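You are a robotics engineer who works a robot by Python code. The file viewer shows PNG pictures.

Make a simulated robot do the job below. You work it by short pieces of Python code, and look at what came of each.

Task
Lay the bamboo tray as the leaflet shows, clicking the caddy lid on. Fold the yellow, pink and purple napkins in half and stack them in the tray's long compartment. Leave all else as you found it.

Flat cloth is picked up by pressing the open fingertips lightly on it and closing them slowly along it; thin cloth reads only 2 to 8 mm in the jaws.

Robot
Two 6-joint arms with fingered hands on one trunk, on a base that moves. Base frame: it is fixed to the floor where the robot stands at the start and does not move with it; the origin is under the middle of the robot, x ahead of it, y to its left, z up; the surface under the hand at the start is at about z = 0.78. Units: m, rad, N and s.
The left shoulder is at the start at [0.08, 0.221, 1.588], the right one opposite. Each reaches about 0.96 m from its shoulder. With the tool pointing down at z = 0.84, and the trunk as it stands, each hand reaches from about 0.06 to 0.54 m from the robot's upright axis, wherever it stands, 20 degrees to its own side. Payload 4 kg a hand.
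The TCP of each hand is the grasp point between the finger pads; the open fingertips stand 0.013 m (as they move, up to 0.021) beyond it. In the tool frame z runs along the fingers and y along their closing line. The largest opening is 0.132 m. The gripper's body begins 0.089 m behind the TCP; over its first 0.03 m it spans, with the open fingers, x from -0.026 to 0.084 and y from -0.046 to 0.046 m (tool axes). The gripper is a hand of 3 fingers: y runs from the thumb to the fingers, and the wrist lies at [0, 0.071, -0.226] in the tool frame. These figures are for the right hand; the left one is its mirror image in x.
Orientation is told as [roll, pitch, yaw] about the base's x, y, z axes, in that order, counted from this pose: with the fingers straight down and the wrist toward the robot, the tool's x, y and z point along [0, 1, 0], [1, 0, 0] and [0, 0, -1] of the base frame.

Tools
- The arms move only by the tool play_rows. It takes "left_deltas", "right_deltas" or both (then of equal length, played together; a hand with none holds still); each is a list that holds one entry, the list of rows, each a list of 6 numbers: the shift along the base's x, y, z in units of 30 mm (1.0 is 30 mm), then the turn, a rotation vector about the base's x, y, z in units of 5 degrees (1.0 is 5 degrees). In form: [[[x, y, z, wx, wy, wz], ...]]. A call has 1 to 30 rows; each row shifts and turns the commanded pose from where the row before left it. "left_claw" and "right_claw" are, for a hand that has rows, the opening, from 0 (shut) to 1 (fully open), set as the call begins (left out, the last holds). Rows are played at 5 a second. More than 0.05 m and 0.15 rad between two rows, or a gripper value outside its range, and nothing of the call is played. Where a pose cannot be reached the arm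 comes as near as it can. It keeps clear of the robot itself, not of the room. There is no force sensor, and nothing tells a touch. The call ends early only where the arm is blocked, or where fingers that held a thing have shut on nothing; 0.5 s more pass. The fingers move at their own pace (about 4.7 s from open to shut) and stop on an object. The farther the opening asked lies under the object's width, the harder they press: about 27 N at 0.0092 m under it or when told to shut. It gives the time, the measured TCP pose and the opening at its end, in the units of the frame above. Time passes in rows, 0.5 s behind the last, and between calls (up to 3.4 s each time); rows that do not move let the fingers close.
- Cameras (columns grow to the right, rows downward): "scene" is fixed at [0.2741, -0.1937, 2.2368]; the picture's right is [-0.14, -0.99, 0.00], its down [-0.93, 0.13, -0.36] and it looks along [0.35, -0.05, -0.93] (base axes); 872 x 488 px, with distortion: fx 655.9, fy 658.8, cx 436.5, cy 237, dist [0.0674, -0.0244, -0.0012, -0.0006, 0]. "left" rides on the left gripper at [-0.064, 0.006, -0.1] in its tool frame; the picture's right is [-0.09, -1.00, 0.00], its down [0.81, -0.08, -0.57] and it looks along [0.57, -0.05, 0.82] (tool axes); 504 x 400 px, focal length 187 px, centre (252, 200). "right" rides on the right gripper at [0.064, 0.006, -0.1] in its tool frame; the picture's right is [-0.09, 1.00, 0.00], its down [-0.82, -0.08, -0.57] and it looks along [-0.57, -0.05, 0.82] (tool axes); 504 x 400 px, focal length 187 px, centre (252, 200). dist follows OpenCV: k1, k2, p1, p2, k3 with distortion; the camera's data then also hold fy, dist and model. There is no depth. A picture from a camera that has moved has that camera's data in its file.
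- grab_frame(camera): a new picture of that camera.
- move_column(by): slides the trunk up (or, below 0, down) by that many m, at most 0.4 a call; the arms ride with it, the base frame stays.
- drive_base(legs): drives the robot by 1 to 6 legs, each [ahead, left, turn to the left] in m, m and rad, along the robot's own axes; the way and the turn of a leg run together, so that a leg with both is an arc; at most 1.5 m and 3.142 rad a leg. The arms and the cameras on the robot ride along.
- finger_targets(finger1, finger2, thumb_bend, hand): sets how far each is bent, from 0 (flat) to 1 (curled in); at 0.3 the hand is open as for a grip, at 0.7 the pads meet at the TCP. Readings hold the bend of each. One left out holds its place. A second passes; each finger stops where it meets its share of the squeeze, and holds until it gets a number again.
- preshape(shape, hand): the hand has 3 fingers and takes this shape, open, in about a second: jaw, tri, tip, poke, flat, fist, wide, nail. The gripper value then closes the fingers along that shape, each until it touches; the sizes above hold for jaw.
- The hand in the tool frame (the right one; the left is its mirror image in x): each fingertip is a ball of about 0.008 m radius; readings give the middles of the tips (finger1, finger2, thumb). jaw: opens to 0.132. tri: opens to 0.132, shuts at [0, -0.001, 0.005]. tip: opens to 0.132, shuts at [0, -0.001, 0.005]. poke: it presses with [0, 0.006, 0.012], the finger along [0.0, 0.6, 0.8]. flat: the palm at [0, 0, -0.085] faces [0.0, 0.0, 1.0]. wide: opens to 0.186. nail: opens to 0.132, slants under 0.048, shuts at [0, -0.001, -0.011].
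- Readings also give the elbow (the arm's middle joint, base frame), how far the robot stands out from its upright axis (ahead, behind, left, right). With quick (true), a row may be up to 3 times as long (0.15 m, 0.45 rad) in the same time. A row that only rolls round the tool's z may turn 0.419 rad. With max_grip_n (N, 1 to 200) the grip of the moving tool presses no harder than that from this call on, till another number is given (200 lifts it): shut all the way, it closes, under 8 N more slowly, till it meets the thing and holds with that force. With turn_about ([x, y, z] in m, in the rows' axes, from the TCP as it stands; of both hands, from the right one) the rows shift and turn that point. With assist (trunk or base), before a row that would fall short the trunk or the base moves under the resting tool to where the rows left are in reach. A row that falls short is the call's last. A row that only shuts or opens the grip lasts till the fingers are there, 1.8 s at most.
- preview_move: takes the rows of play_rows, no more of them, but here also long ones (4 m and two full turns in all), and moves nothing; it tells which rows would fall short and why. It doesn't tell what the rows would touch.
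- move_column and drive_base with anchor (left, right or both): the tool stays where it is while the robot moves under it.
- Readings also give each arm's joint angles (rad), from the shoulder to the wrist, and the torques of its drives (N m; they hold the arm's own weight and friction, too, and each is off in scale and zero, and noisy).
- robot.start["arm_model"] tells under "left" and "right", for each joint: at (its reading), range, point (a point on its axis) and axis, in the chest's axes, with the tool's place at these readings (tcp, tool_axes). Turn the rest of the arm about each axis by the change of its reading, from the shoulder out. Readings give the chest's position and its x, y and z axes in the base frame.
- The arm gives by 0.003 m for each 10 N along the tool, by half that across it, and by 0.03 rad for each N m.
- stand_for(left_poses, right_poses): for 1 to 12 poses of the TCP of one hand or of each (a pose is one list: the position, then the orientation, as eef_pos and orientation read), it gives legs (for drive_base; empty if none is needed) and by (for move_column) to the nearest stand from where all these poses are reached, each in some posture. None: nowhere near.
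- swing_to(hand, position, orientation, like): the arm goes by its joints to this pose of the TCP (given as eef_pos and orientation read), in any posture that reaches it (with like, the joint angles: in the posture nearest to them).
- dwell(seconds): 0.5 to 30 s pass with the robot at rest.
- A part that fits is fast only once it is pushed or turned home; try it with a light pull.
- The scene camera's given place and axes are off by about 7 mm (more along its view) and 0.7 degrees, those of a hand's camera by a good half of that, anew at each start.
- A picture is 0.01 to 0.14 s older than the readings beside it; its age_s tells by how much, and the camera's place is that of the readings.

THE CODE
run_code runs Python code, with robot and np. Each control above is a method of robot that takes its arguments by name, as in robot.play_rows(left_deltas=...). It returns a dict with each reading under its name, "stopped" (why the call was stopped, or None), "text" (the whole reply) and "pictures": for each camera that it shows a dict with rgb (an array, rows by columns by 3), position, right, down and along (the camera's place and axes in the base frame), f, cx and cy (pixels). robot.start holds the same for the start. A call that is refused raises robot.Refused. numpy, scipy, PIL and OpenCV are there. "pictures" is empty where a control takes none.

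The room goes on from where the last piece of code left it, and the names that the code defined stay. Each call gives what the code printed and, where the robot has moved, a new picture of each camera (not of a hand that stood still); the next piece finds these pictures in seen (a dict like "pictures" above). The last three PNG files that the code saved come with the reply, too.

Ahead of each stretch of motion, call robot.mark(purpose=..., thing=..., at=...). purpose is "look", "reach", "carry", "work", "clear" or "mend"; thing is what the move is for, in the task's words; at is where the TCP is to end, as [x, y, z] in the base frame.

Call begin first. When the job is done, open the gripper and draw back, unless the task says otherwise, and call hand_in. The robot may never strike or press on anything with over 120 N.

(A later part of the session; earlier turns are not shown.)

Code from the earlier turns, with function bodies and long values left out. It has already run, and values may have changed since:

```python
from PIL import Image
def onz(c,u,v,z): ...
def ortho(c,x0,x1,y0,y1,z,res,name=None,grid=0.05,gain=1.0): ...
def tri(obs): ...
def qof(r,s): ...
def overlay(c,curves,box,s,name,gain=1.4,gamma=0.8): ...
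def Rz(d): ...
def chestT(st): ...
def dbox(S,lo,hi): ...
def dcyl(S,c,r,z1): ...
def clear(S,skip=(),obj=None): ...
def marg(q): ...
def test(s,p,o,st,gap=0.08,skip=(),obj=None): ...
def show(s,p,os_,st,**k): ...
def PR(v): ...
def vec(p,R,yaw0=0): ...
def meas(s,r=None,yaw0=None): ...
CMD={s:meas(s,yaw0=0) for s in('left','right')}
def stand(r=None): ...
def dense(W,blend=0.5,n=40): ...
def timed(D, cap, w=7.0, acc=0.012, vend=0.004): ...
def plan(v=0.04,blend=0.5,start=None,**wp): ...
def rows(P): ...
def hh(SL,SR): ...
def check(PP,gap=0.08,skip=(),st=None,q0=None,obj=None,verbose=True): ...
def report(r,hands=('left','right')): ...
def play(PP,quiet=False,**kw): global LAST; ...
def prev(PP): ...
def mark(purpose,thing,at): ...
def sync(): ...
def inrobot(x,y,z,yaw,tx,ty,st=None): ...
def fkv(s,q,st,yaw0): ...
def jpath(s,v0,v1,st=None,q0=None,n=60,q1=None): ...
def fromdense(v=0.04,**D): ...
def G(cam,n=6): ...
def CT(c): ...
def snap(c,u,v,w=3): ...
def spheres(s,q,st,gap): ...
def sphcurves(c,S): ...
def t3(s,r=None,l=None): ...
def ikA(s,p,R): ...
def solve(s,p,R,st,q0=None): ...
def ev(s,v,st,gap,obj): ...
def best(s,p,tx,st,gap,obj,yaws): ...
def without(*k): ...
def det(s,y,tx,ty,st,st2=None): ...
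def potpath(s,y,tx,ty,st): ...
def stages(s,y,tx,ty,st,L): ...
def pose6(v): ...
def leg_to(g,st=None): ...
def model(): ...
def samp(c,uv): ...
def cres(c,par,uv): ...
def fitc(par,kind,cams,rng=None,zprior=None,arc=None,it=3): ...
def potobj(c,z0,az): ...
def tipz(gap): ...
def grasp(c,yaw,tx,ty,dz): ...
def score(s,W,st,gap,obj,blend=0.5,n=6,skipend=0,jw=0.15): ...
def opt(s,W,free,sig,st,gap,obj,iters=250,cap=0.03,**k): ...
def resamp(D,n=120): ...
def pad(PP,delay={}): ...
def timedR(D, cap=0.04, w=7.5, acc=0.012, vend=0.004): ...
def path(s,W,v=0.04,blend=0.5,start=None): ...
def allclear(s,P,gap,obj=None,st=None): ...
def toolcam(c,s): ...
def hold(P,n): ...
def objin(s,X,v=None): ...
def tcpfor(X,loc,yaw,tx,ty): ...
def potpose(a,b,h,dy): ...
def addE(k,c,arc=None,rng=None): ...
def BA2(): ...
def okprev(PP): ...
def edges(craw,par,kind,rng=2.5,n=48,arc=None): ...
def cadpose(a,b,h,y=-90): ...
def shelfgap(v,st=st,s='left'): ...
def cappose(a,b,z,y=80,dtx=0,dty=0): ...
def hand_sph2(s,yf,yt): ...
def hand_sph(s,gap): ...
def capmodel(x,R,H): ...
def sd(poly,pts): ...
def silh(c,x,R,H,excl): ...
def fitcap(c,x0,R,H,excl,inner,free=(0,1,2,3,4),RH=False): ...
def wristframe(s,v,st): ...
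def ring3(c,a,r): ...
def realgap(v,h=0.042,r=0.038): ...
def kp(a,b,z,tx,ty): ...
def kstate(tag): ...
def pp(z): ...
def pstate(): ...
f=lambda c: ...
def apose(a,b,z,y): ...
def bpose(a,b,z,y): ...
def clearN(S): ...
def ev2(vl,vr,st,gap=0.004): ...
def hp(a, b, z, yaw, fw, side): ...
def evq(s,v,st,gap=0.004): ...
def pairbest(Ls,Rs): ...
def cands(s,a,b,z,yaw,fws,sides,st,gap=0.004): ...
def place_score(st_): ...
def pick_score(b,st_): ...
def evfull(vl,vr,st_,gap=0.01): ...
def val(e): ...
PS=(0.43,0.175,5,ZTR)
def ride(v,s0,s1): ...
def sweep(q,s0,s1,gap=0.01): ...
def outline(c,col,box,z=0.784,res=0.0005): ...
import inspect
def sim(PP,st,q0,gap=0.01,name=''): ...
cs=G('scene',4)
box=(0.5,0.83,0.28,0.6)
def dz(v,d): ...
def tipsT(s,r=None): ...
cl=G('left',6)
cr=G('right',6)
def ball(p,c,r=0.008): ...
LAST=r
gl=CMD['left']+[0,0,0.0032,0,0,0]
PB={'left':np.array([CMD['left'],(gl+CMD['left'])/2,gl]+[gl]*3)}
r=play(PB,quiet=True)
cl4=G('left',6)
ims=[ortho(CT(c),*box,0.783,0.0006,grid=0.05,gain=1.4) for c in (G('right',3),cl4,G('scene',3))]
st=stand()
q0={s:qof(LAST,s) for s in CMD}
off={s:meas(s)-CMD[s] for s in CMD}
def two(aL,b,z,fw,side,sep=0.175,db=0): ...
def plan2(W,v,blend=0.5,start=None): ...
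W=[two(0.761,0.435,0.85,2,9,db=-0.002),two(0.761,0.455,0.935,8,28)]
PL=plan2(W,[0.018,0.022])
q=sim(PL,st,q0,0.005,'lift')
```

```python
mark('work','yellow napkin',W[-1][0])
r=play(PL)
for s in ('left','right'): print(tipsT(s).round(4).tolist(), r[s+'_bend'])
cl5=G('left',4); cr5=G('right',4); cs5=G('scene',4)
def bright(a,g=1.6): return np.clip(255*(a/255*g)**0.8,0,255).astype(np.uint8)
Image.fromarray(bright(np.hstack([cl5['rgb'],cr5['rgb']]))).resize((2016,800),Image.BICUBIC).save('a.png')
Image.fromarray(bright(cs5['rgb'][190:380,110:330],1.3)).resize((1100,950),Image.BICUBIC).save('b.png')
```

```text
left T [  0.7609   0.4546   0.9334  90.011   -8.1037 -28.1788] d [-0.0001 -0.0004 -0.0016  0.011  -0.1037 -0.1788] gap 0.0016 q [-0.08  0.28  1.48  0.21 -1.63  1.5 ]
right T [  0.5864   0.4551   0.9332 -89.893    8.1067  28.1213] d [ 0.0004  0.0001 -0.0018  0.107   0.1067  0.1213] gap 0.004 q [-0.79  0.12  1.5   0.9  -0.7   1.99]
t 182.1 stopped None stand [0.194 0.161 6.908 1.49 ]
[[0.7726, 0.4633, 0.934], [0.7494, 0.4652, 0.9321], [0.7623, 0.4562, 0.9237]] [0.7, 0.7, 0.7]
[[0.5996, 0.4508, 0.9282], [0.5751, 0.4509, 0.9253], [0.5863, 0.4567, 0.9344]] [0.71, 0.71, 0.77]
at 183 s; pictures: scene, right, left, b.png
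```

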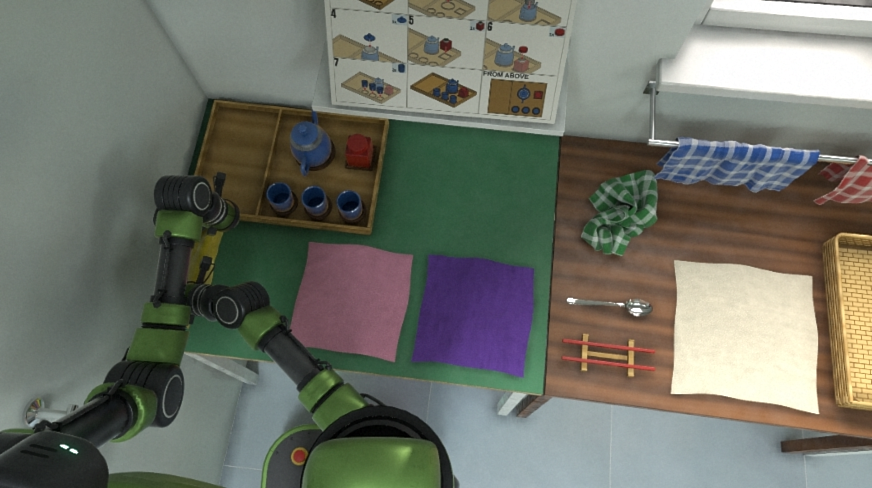

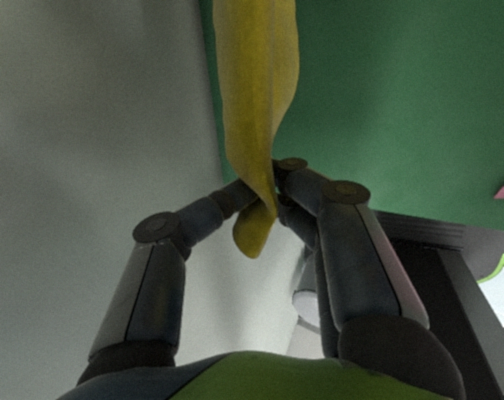

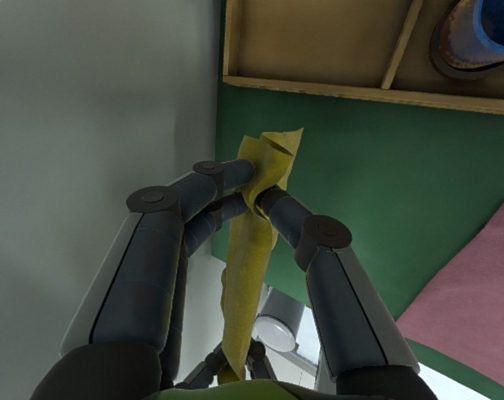

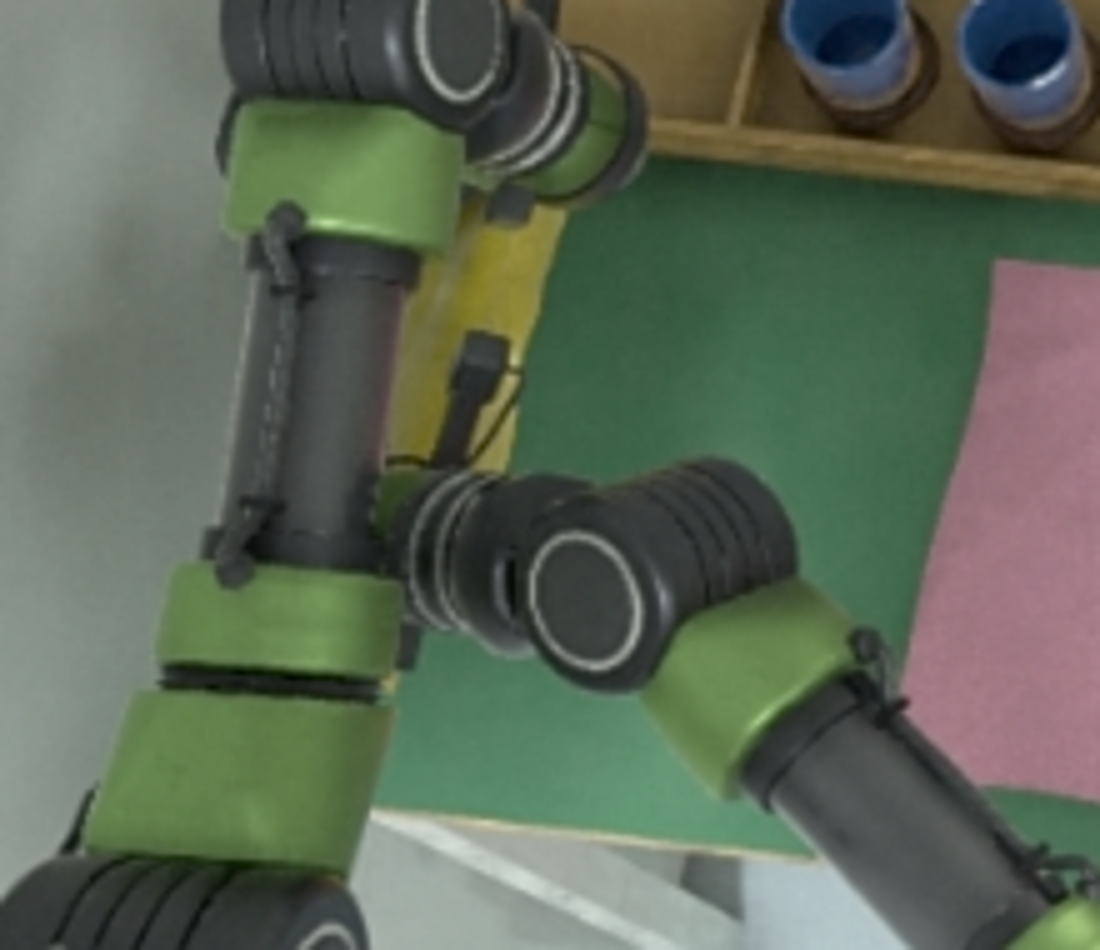

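```python
cL=CT(cl5); cR=CT(cr5); cS=CT(cs5)
def vline(a,b,z0=0.83,z1=0.97): return np.array([[a,b,z] for z in np.linspace(z0,z1,8)])
overlay(cL,[vline(0.80,0.457),np.array([[a,0.457,0.84] for a in np.linspace(0.55,0.8,9)])],(180,100,340,400),4,'a.png',gain=2.0)
overlay(cR,[vline(0.545,0.457),np.array([[a,0.457,0.84] for a in np.linspace(0.55,0.8,9)])],(180,0,340,300),4,'b.png',gain=2.2)
A=np.hstack([np.array(Image.open('a.png')),np.array(Image.open('b.png'))]); Image.fromarray(A).save('c.png'); import os; os.remove('a.png'); os.remove('b.png')
print(cL['position'],cR['position'],cS['position'])
```

```text
[0.8095 0.4121 1.0297] [0.6341 0.3988 1.0269] [ 0.3106 -0.1107  2.2455]
at 183 s; pictures: c.png
```

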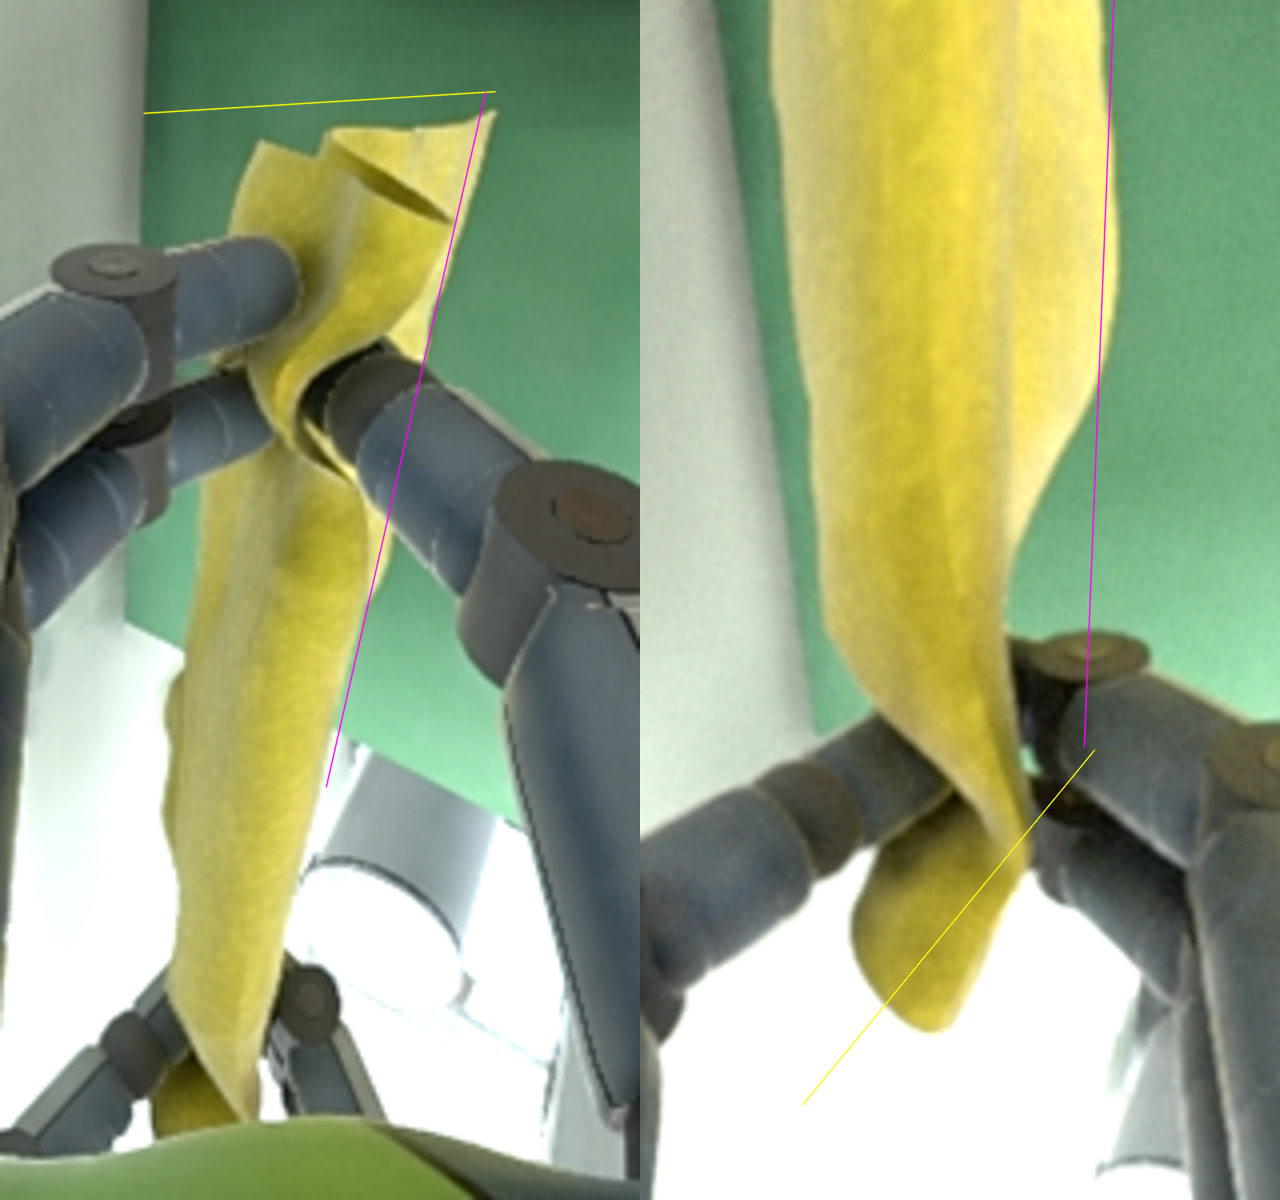

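```python
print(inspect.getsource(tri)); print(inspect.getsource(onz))
uvL=np.array([180+495/4-0.5,100+112/4-0.5])
for z in (0.83,0.84,0.85,0.86):
    print(z,onz(cL,uvL,z).round(4), onz(cS,np.array([110+562/5-.5,190+225/5-.5]),z).round(4), onz(cS,np.array([110+520/5-.5,190+380/5-.5]),z).round(4), onz(cS,np.array([110+506/5-.5,190+465/5-.5]),z).round(4), onz(cR,np.array([180+(1118-640)/4-.5,250/4]),z).round(4))
```

```text
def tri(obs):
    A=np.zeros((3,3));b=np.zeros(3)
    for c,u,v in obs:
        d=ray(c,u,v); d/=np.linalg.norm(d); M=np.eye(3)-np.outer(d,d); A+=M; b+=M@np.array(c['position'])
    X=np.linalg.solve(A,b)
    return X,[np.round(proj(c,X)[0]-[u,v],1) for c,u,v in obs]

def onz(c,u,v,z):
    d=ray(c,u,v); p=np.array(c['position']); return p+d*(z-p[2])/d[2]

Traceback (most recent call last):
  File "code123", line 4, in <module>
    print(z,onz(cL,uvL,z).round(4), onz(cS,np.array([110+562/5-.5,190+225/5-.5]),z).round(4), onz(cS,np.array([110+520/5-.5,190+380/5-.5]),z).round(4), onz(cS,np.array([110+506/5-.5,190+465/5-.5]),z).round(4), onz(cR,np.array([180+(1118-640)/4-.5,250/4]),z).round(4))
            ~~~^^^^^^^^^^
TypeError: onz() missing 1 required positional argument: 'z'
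at 183 s; pictures: none, as the robot has not moved
```

```python
for z in (0.83,0.84,0.85,0.86):
    print(z,onz(cL,*uvL,z).round(4), onz(cS,110+562/5-.5,190+225/5-.5,z).round(4), onz(cS,110+520/5-.5,190+380/5-.5,z).round(4), onz(cS,110+506/5-.5,190+465/5-.5,z).round(4), onz(cR,180+(1118-640)/4-.5,250/4,z).round(4))
def show(name,vl,vr,st_,gap=0.005):
    print(name,evfull(vl,vr,st_,gap)); allclear('left',[vl],gap,st=st_); allclear('right',[vr],gap,st=st_)
for (b,z,fw,side,gp) in [(0.555,0.90,15,33,.005),(0.555,0.90,12,30,.005),(0.52,0.87,13,27,.005),(0.485,0.835,12,20,.005),(0.462,0.808,12,15,.005),(0.462,0.808,12,15,.035),(0.462,0.808,12,8,.035),(0.462,0.808,12,22,.035),(0.45,0.85,12,15,.035),(0.43,0.88,12,15,.035)]:
    show((b,z,fw,side,gp),*two(1.066,b,z,fw,side),PS,gp)
```

```text
0.83 [0.7955 0.456  0.83  ] [0.7711 0.4602 0.83  ] [0.6962 0.4614 0.83  ] [0.6567 0.4581 0.83  ] [0.6635 0.457  0.83  ]
0.84 [0.7962 0.4538 0.84  ] [0.7679 0.4562 0.84  ] [0.6935 0.4574 0.84  ] [0.6542 0.4541 0.84  ] [0.662 0.454 0.84 ]
0.85 [0.7969 0.4516 0.85  ] [0.7646 0.4522 0.85  ] [0.6908 0.4534 0.85  ] [0.6518 0.45   0.85  ] [0.6605 0.451  0.85  ]
0.86 [0.7976 0.4494 0.86  ] [0.7614 0.4481 0.86  ] [0.688  0.4493 0.86  ] [0.6493 0.446  0.86  ] [0.659  0.4481 0.86  ]
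(0.555, 0.9, 15, 33, 0.005) {'env': np.float64(0.018), 'jm': np.float64(0.65), 'hh': np.float64(0.03)}
left rows 0 jmarg 0.65 {'leftwall': 0.018, 'back': 0.023}
right rows 0 jmarg 0.83 {'leftwall': 0.019}
(0.555, 0.9, 12, 30, 0.005) {'env': np.float64(0.015), 'jm': np.float64(0.6), 'hh': np.float64(0.034)}
left rows 0 jmarg 0.60 {'leftwall': 0.015, 'back': 0.017}
right rows 0 jmarg 0.82 {'leftwall': 0.016}
(0.52, 0.87, 13, 27, 0.005) {'env': np.float64(0.019), 'jm': np.float64(0.69), 'hh': np.float64(0.033)}
left rows 0 jmarg 0.69 {'back': 0.019, 'leftwall': 0.047}
right rows 0 jmarg 0.85 {'leftwall': 0.047}
(0.485, 0.835, 12, 20, 0.005) {'env': np.float64(0.017), 'jm': np.float64(0.76), 'hh': np.float64(0.035)}
left rows 0 jmarg 0.76 {'back': 0.017, 'tray': 0.03, 'top': 0.037}
right rows 0 jmarg 0.81 {'tray': 0.027, 'top': 0.034, 'r1': 0.038}
(0.462, 0.808, 12, 15, 0.005) {'env': np.float64(0.016), 'jm': np.float64(0.68), 'hh': np.float64(0.036)}
left rows 0 jmarg 0.68 {'tray': 0.003, 'top': 0.01, 'back': 0.017, 'pot': 0.047}
right rows 0 jmarg 0.75 {'tray': 0.001, 'top': 0.008, 'r1': 0.016}
(0.462, 0.808, 12, 15, 0.035) {'env': np.float64(0.011), 'jm': np.float64(0.68), 'hh': np.float64(0.036)}
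left rows 0 jmarg 0.68 {'tray': -0.0, 'top': 0.007, 'back': 0.017, 'pot': 0.042, 'pot2': 0.047}
right rows 0 jmarg 0.75 {'tray': -0.003, 'top': 0.004, 'r1': 0.011}
(0.462, 0.808, 12, 8, 0.035) {'env': np.float64(0.016), 'jm': np.float64(0.61), 'hh': np.float64(0.037)}
left rows 0 jmarg 0.61 {'tray': 0.002, 'top': 0.009, 'back': 0.017, 'leftwall': 0.04, 'pot': 0.047}
right rows 0 jmarg 0.71 {'tray': -0.0, 'top': 0.007, 'r1': 0.016}
(0.462, 0.808, 12, 22, 0.035) {'env': np.float64(0.008), 'jm': np.float64(0.7), 'hh': np.float64(0.035)}
left rows 0 jmarg 0.70 {'tray': -0.003, 'top': 0.004, 'back': 0.017, 'pot': 0.039, 'lid': 0.044, 'strainer': 0.044, 'pot2': 0.044, 'pot3': 0.047}
right rows 0 jmarg 0.75 {'tray': -0.006, 'top': 0.001, 'r1': 0.008}
(0.45, 0.85, 12, 15, 0.035) {'env': np.float64(0.017), 'jm': np.float64(0.7), 'hh': np.float64(0.036)}
left rows 0 jmarg 0.70 {'back': 0.017, 'tray': 0.028, 'strainer': 0.043, 'pot2': 0.043, 'pot3': 0.045, 'lid': 0.047, 'pot': 0.048, 'top': 0.049}
right rows 0 jmarg 1.03 {'r1': 0.019, 'tray': 0.026, 'top': 0.046}
(0.43, 0.88, 12, 15, 0.035) {'env': np.float64(0.017), 'jm': np.float64(0.62), 'hh': np.float64(0.036)}
left rows 0 jmarg 0.62 {'back': 0.017, 'lid': 0.034, 'collar': 0.042, 'strainer': 0.042, 'pot3': 0.046, 'pot2': 0.049}
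right rows 0 jmarg 1.04 {'r1': 0.026, 'tray': 0.048}
at 183 s; pictures: none, as the robot has not moved
```

```python
mark('carry','yellow napkin',[1.066,0.459,0.812])
Coff={s:CMD[s]-meas(s) for s in CMD}
LAST=robot.drive_base(legs=[leg_to(PS)]); print(LAST['stopped'])
sync(); report(LAST)
st=stand(); q0={s:qof(LAST,s) for s in CMD}
W=[two(1.06,0.545,0.93,14,32),two(1.066,0.556,0.897,14,33),two(1.066,0.535,0.876,13,30),two(1.066,0.50,0.853,12,24),two(1.066,0.472,0.83,12,18),two(1.066,0.459,0.812,12,13)]
PD=plan2(W,[0.025,0.014,0.012,0.012,0.012,0.009]); q=sim(PD,st,q0,0.005,'lay'); print(okprev(PD)); allclear('left',PD['left'],0.005); allclear('right',PD['right'],0.005); print(PD['left'].round(3))
```

```text
None
left T [  1.0074   0.4495   0.9331  88.0918  -7.9985 -28.1761] d [0. 0. 0. 0. 0. 0.] gap 0.0016 q [-0.08  0.28  1.48  0.21 -1.63  1.5 ]
right T [  0.8333   0.4553   0.9333 -91.7744   8.1126  28.0064] d [0. 0. 0. 0. 0. 0.] gap 0.004 q [-0.79  0.12  1.5   0.9  -0.7   1.99]
t 185.5 stopped None stand [0.431 0.175 5.074 1.49 ]
lay rows 20 l clr 0.017 back@15 jm 0.38 err 0.0001 dq 0.06 | r clr 0.015 r1@20 jm 0.79 err 0.0002 dq 0.13 hh 0.022@1
True
left rows 20 jmarg 0.38 {'tray': 0.008, 'top': 0.015, 'back': 0.017, 'leftwall': 0.021, 'pot': 0.046}
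right rows 20 jmarg 0.79 {'tray': 0.005, 'top': 0.012, 'r1': 0.015, 'leftwall': 0.022}
[[  1.007   0.449   0.933  88.092  -7.998 -28.176]
 [  1.012   0.458   0.933  88.263  -8.537 -28.519]
 [  1.022   0.477   0.932  88.633  -9.7   -29.261]
 [  1.034   0.498   0.932  89.064 -11.057 -30.125]
 [  1.046   0.52    0.93   89.486 -12.384 -31.006]
 [  1.055   0.536   0.926  89.787 -13.33  -31.712]
 [  1.061   0.547   0.92   89.961 -13.879 -32.242]
 [  1.064   0.552   0.908  90.    -13.983 -32.617]
 [  1.066   0.551   0.895  90.    -13.794 -32.318]
 [  1.066   0.544   0.885  90.    -13.439 -31.313]
 [  1.066   0.535   0.877  90.    -13.076 -29.956]
 [  1.066   0.526   0.87   90.    -12.753 -28.42 ]
 [  1.066   0.516   0.864  90.    -12.461 -26.762]
 [  1.066   0.506   0.857  90.    -12.225 -25.021]
 [  1.066   0.497   0.85   90.    -12.068 -23.206]
 [  1.066   0.487   0.843  90.    -12.001 -21.306]
 [  1.066   0.478   0.835  90.    -12.    -19.29 ]
 [  1.066   0.472   0.828  90.    -12.    -17.478]
 [  1.066   0.467   0.823  90.    -12.    -15.924]
 [  1.066   0.463   0.817  90.    -12.    -14.371]
 [  1.066   0.459   0.812  90.    -12.    -13.   ]]
at 185 s; pictures: scene, right, left
```

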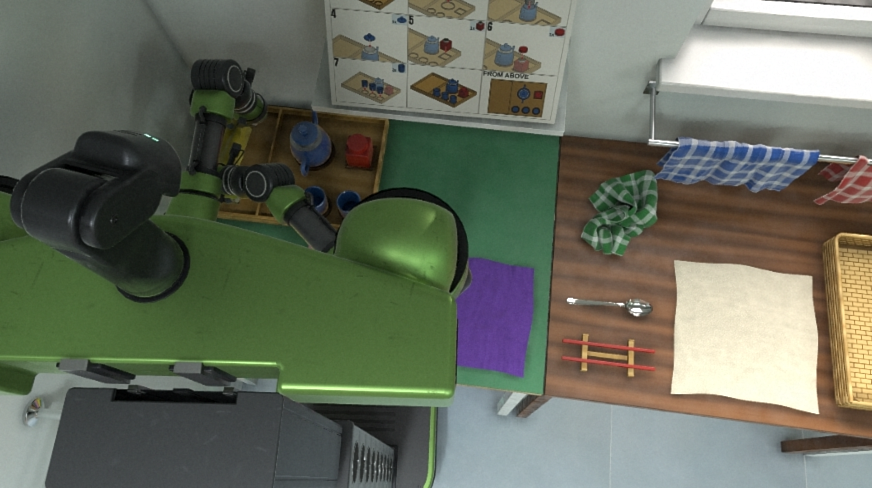

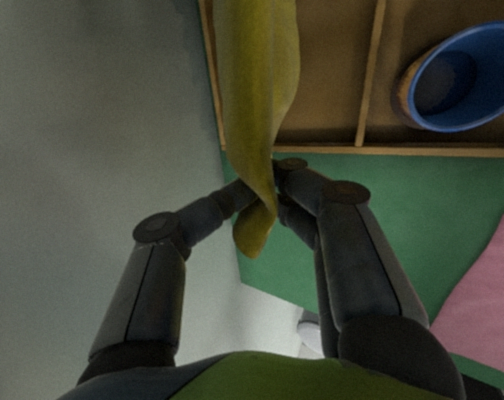

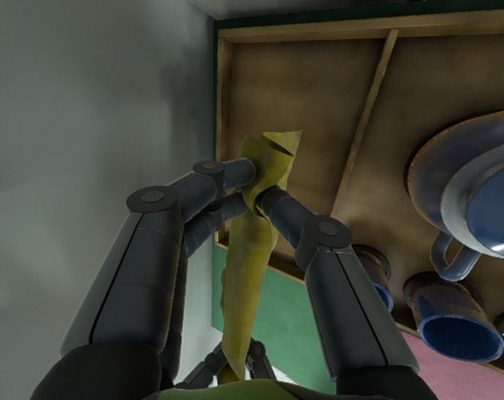

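```python
mark('carry','yellow napkin',W[-1][0])
r=play(PD)
def looks(name='a.png',g=1.8,n=4):
    global cl,cr,cs
    cl=G('left',n); cr=G('right',n); cs=G('scene',n)
    Image.fromarray(bright(np.hstack([cl['rgb'],cr['rgb']]),g)).resize((1764,700),Image.BICUBIC).save(name)
looks()
tb=(0.81,1.14,0.37,0.6)
Image.fromarray(np.hstack([ortho(CT(c),*tb,0.795,0.0005,grid=0.05,gain=1.8) for c in (cl,cr,cs)])).save('c.png')
```

```text
left T [  1.0653   0.4591   0.8121  90.296  -12.105  -13.1055] d [-0.0007  0.0001  0.0001  0.296  -0.105  -0.1055] gap 0.0016 q [ 0.05  0.51  0.76  0.53 -1.2   1.18]
right T [  0.8904   0.4593   0.8125 -89.9758  11.9998  12.8728] d [-0.0006  0.0003  0.0005  0.0242 -0.0002 -0.1272] gap 0.004 q [-0.78  0.41  0.83  0.89 -0.54  1.74]
t 190.0 stopped None stand [0.43  0.175 5.074 1.49 ]
at 190 s; pictures: scene, right, left, a.png, c.png
```

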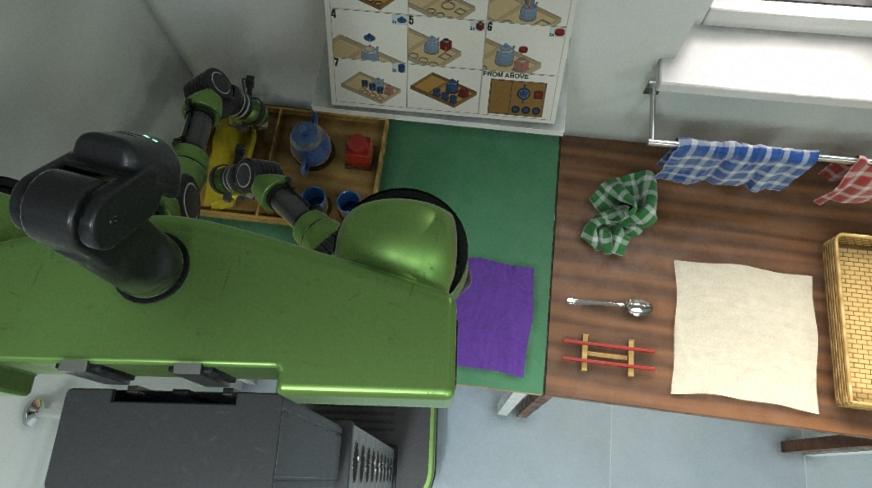

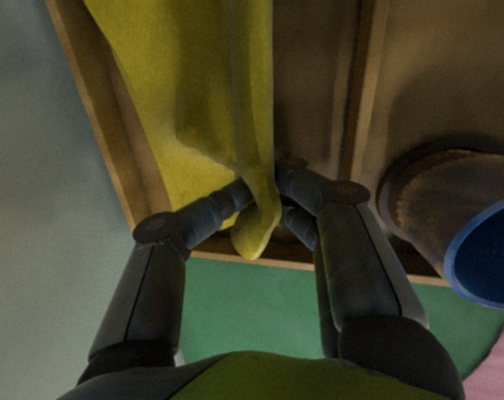

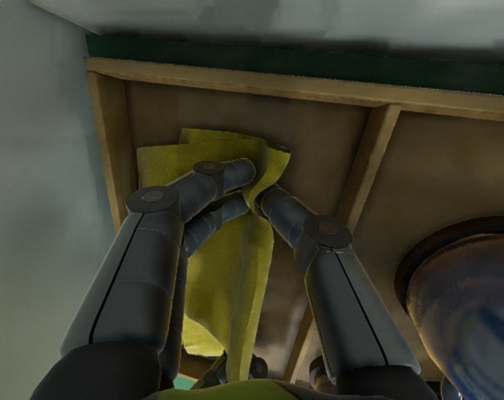

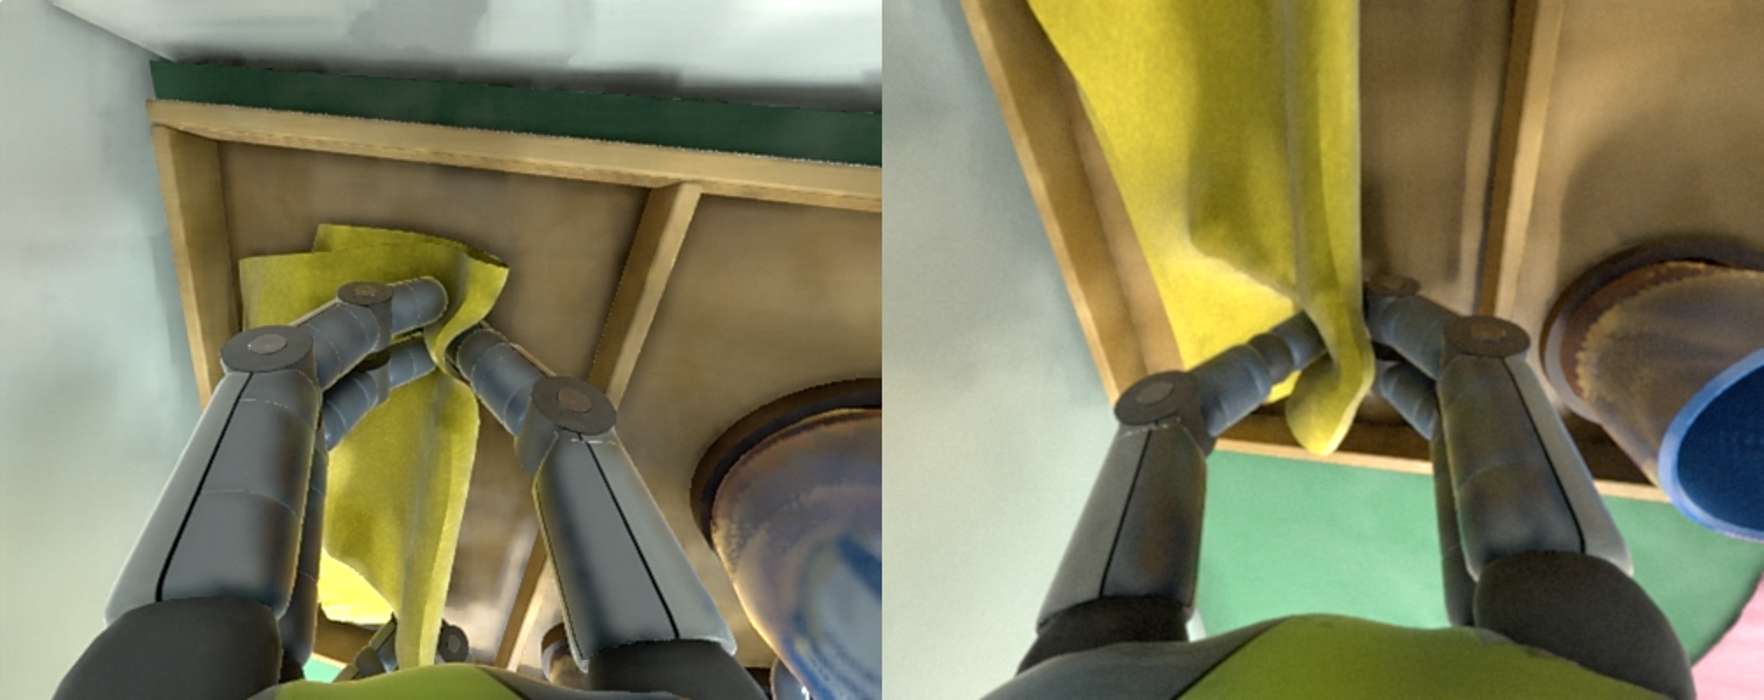

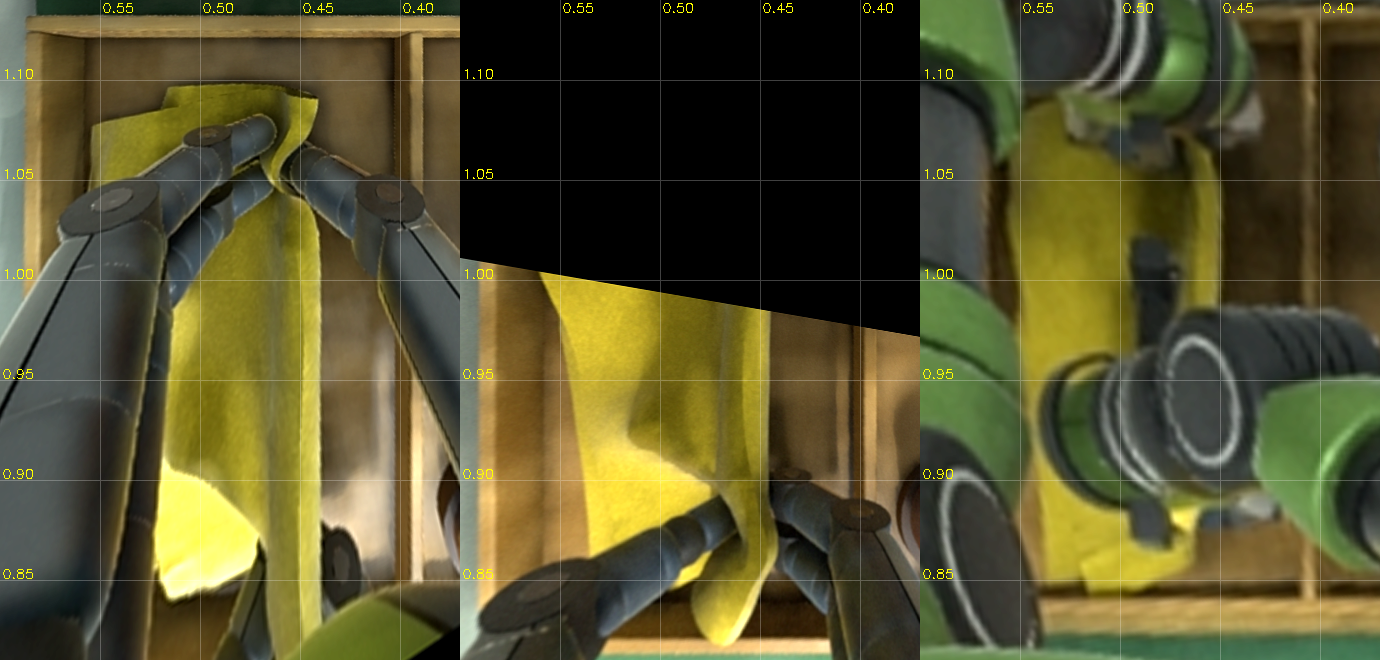

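```python
cl=G('left',12)
a=cl['rgb'][105:215,120:310]
Image.fromarray(bright(a,2.2)).resize((1710,990),Image.LANCZOS).save('a.png')
a=cl['rgb'][300:400,165:285]
Image.fromarray(bright(a,1.2)).resize((1080,900),Image.LANCZOS).save('b.png')
cs=G('scene',12); Image.fromarray(bright(cs['rgb'][105:220,190:280],1.5)).resize((900,1150),Image.LANCZOS).save('c.png')
print(CT(cl)['position'])
```

```text
[1.1064 0.4422 0.9193]
at 190 s; pictures: a.png, b.png, c.png
```

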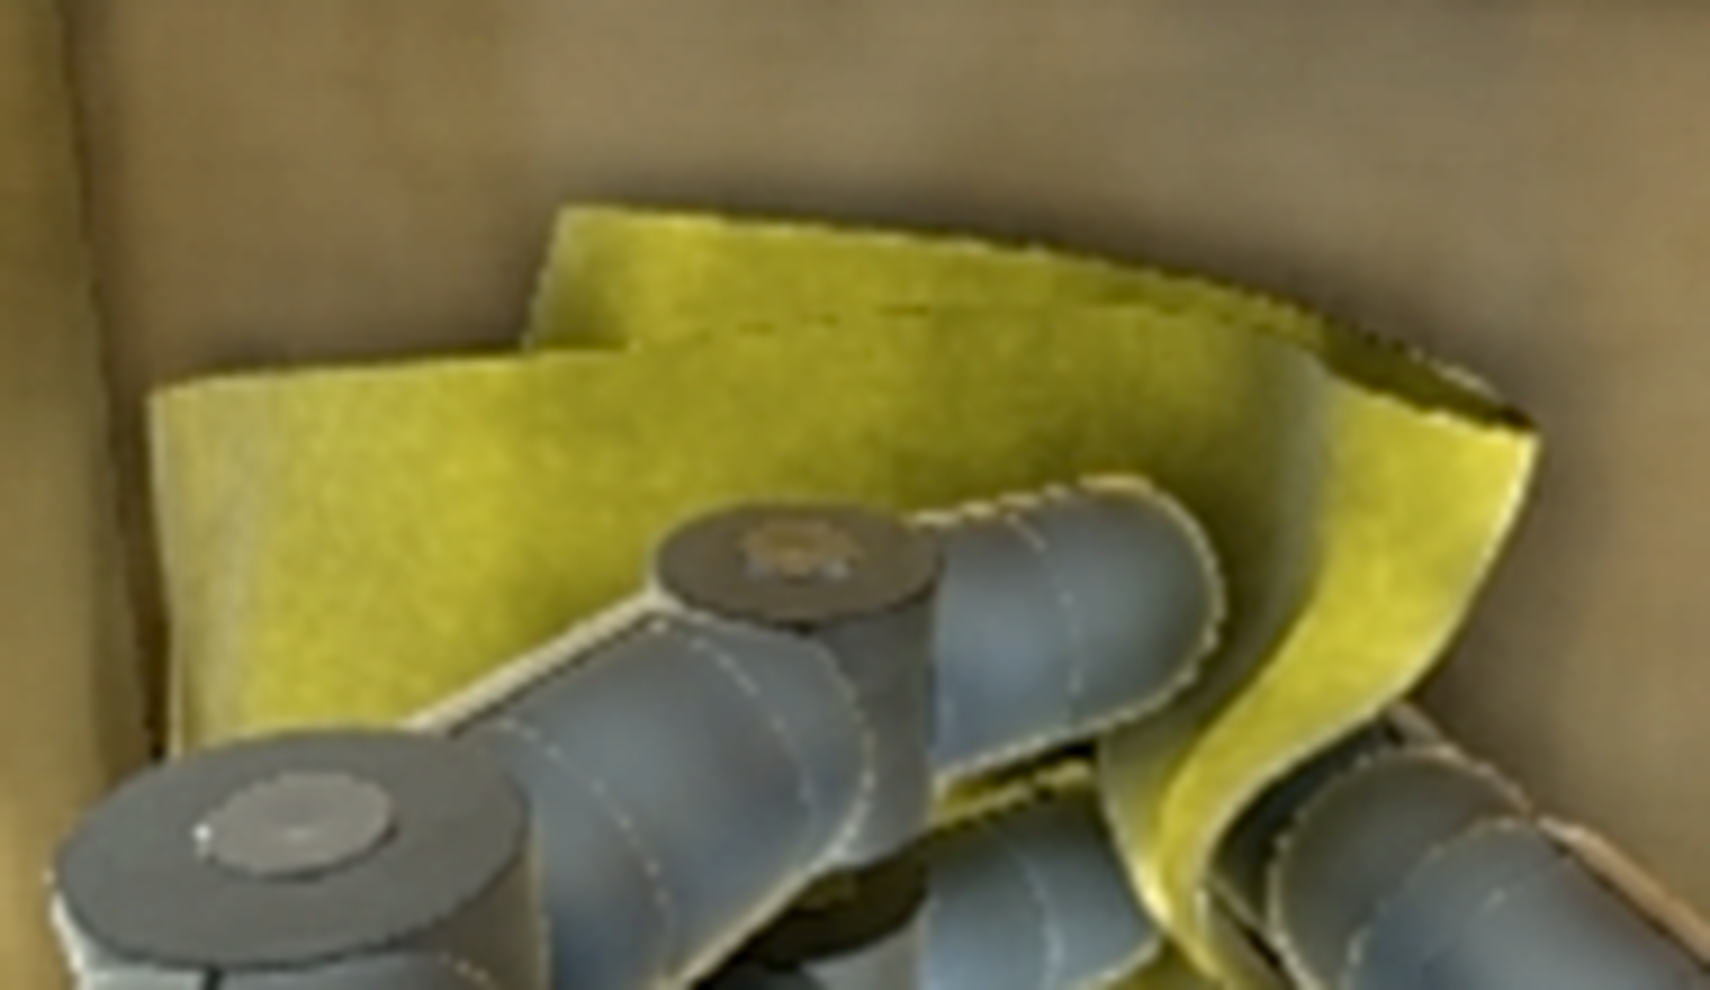

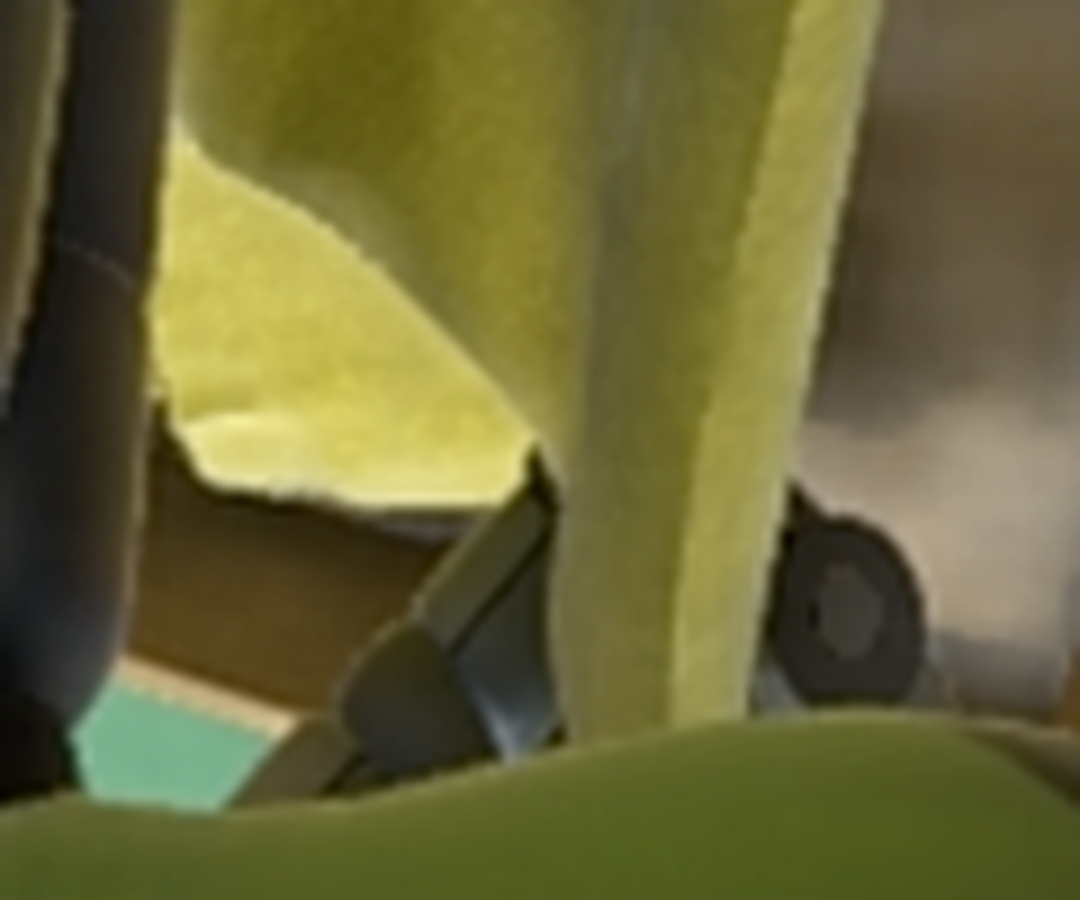

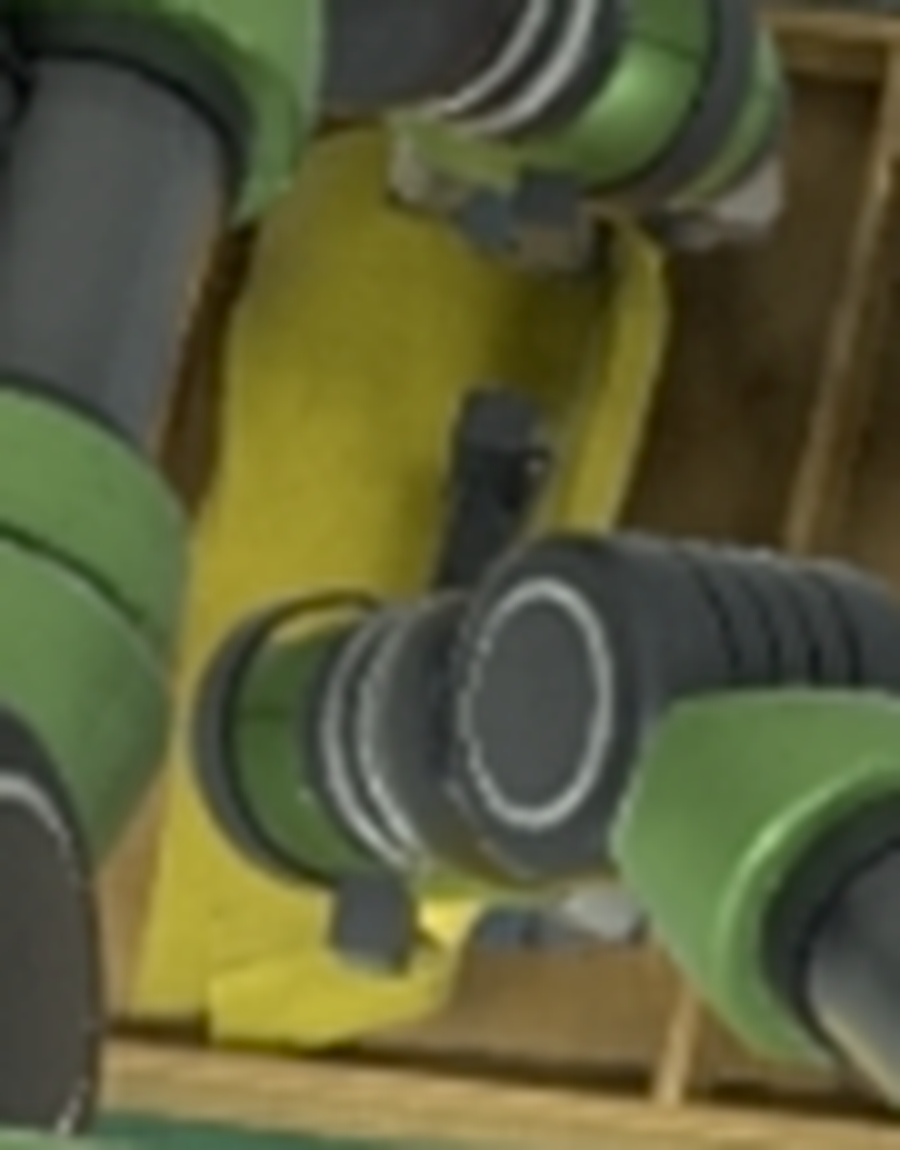

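```python
st=stand(); q0={s:qof(LAST,s) for s in CMD}
W=[two(1.068,0.462,0.845,13,18),two(1.072,0.49,0.89,14,27),two(1.074,0.535,0.908,15,32),two(1.074,0.557,0.903,15,34),two(1.074,0.557,0.872,15,34)]
PD=plan2(W,[0.016,0.018,0.016,0.012,0.009]); q=sim(PD,st,q0,0.005,'relay'); allclear('left',PD['left'],0.005); allclear('right',PD['right'],0.005)
if okprev(PD):
    mark('mend','yellow napkin',W[-1][0]); r=play(PD); looks(g=2.2,n=8)
```

```text
relay rows 14 l clr 0.015 back@14 jm 0.64 err 0.0002 dq 0.10 | r clr 0.015 r1@0 jm 0.58 err 0.0000 dq 0.12 hh 0.029@13
left rows 14 jmarg 0.64 {'tray': 0.008, 'top': 0.015, 'back': 0.015, 'leftwall': 0.017, 'pot': 0.046}
right rows 14 jmarg 0.57 {'tray': 0.005, 'top': 0.012, 'r1': 0.015, 'leftwall': 0.018}
left T [  1.0729   0.5573   0.8722  89.7658 -14.9732 -34.2568] d [-0.0011  0.0003  0.0002 -0.2342  0.0268 -0.2568] gap 0.0016 q [ 0.08  0.44  1.02  0.15 -1.25  1.28]
right T [  0.8985   0.5569   0.8724 -90.0439  15.1525  34.0345] d [-0.0005 -0.0001  0.0004 -0.0439  0.1525  0.0345] gap 0.0036 q [-0.82  0.53  0.62  1.79 -0.51  0.92]
t 193.4 stopped None stand [0.431 0.175 5.074 1.49 ]
at 194 s; pictures: scene, right, left, a.png
```

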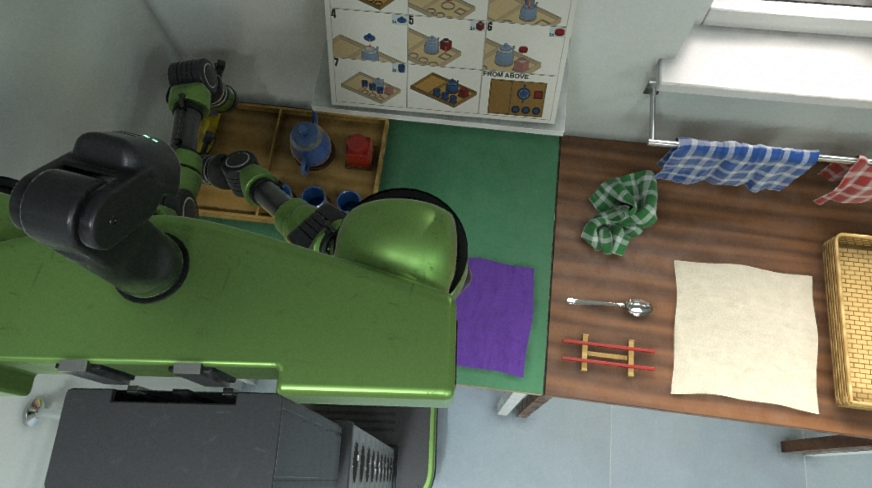

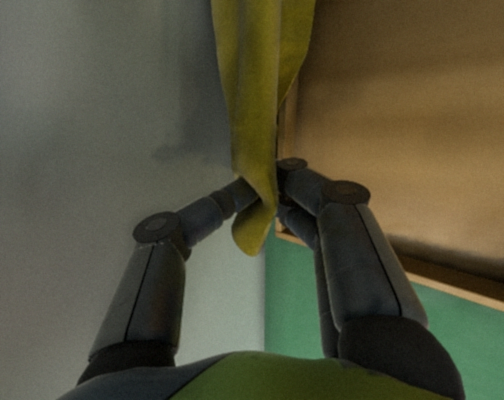

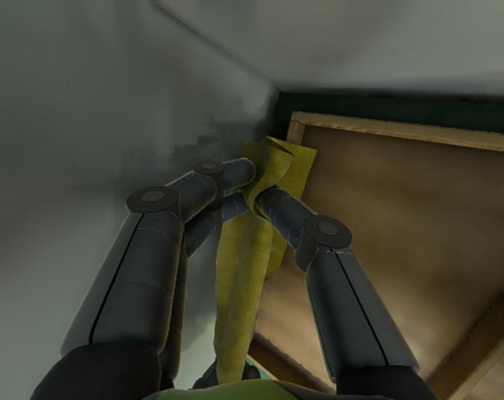

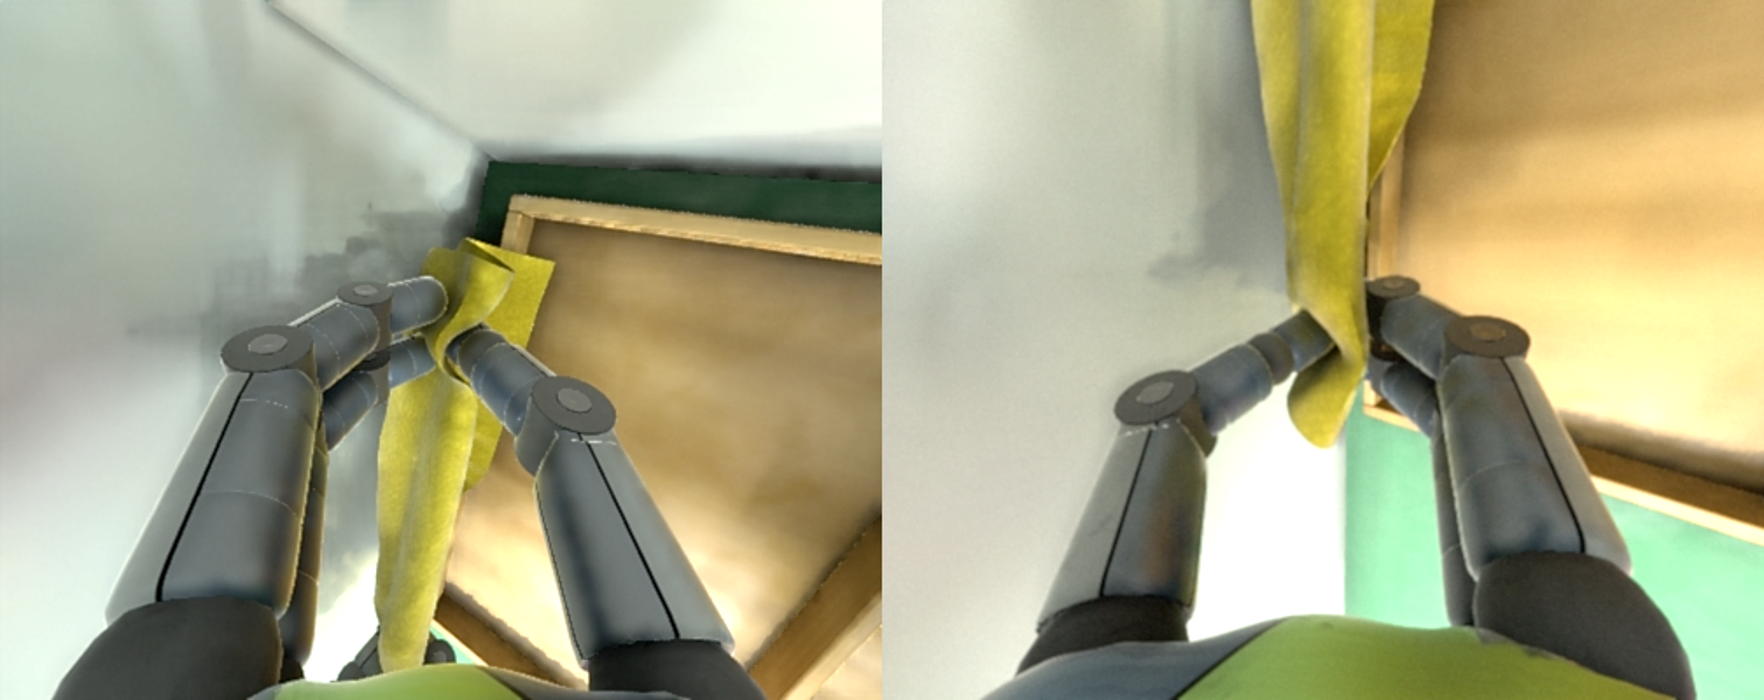

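```python
cL=CT(cl); cR=CT(cr); cS=CT(cs)
for z in (0.792,0.80,0.81,0.82):
    print(z,onz(cL,553/1.75,261/1.75,z).round(4),onz(cL,490/1.75,450/1.75,z).round(4),onz(cR,(1433-882)/1.75,2/1.75,z).round(4),onz(cR,(1421-882)/1.75,88/1.75,z).round(4),onz(cR,(1372-882)/1.75,185/1.75,z).round(4))
def hl(b,z): return np.array([[a,b,z] for a in np.linspace(0.836,1.12,30)])
overlay(cL,[hl(0.563,0.7915),hl(0.566,0.81),hl(0.575,0.81)],(190,100,350,400),4,'a.png',gain=2.2)
overlay(cR,[hl(0.563,0.7915),hl(0.566,0.81),hl(0.575,0.81)],(190,0,350,300),4,'b.png',gain=2.2)
A=np.hstack([np.array(Image.open('a.png')),np.array(Image.open('b.png'))]); Image.fromarray(A).save('c.png'); os.remove('a.png'); os.remove('b.png')
Image.fromarray(bright(cs['rgb'][90:220,170:270],1.7)).resize((800,1040),Image.LANCZOS).save('d.png')
```

```text
0.792 [1.1023 0.5464 0.792 ] [0.9815 0.553  0.792 ] [1.019  0.5531 0.792 ] [0.9904 0.5555 0.792 ] [0.9532 0.5783 0.792 ]
0.8 [1.1027 0.5444 0.8   ] [0.9873 0.5508 0.8   ] [1.015  0.5502 0.8   ] [0.9878 0.5525 0.8   ] [0.9523 0.5742 0.8   ]
0.81 [1.103 0.542 0.81 ] [0.9945 0.548  0.81  ] [1.0101 0.5466 0.81  ] [0.9845 0.5487 0.81  ] [0.9511 0.5691 0.81  ]
0.82 [1.1034 0.5396 0.82  ] [1.0018 0.5452 0.82  ] [1.0051 0.5429 0.82  ] [0.9812 0.5449 0.82  ] [0.95  0.564 0.82 ]
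at 194 s; pictures: c.png, d.png
```

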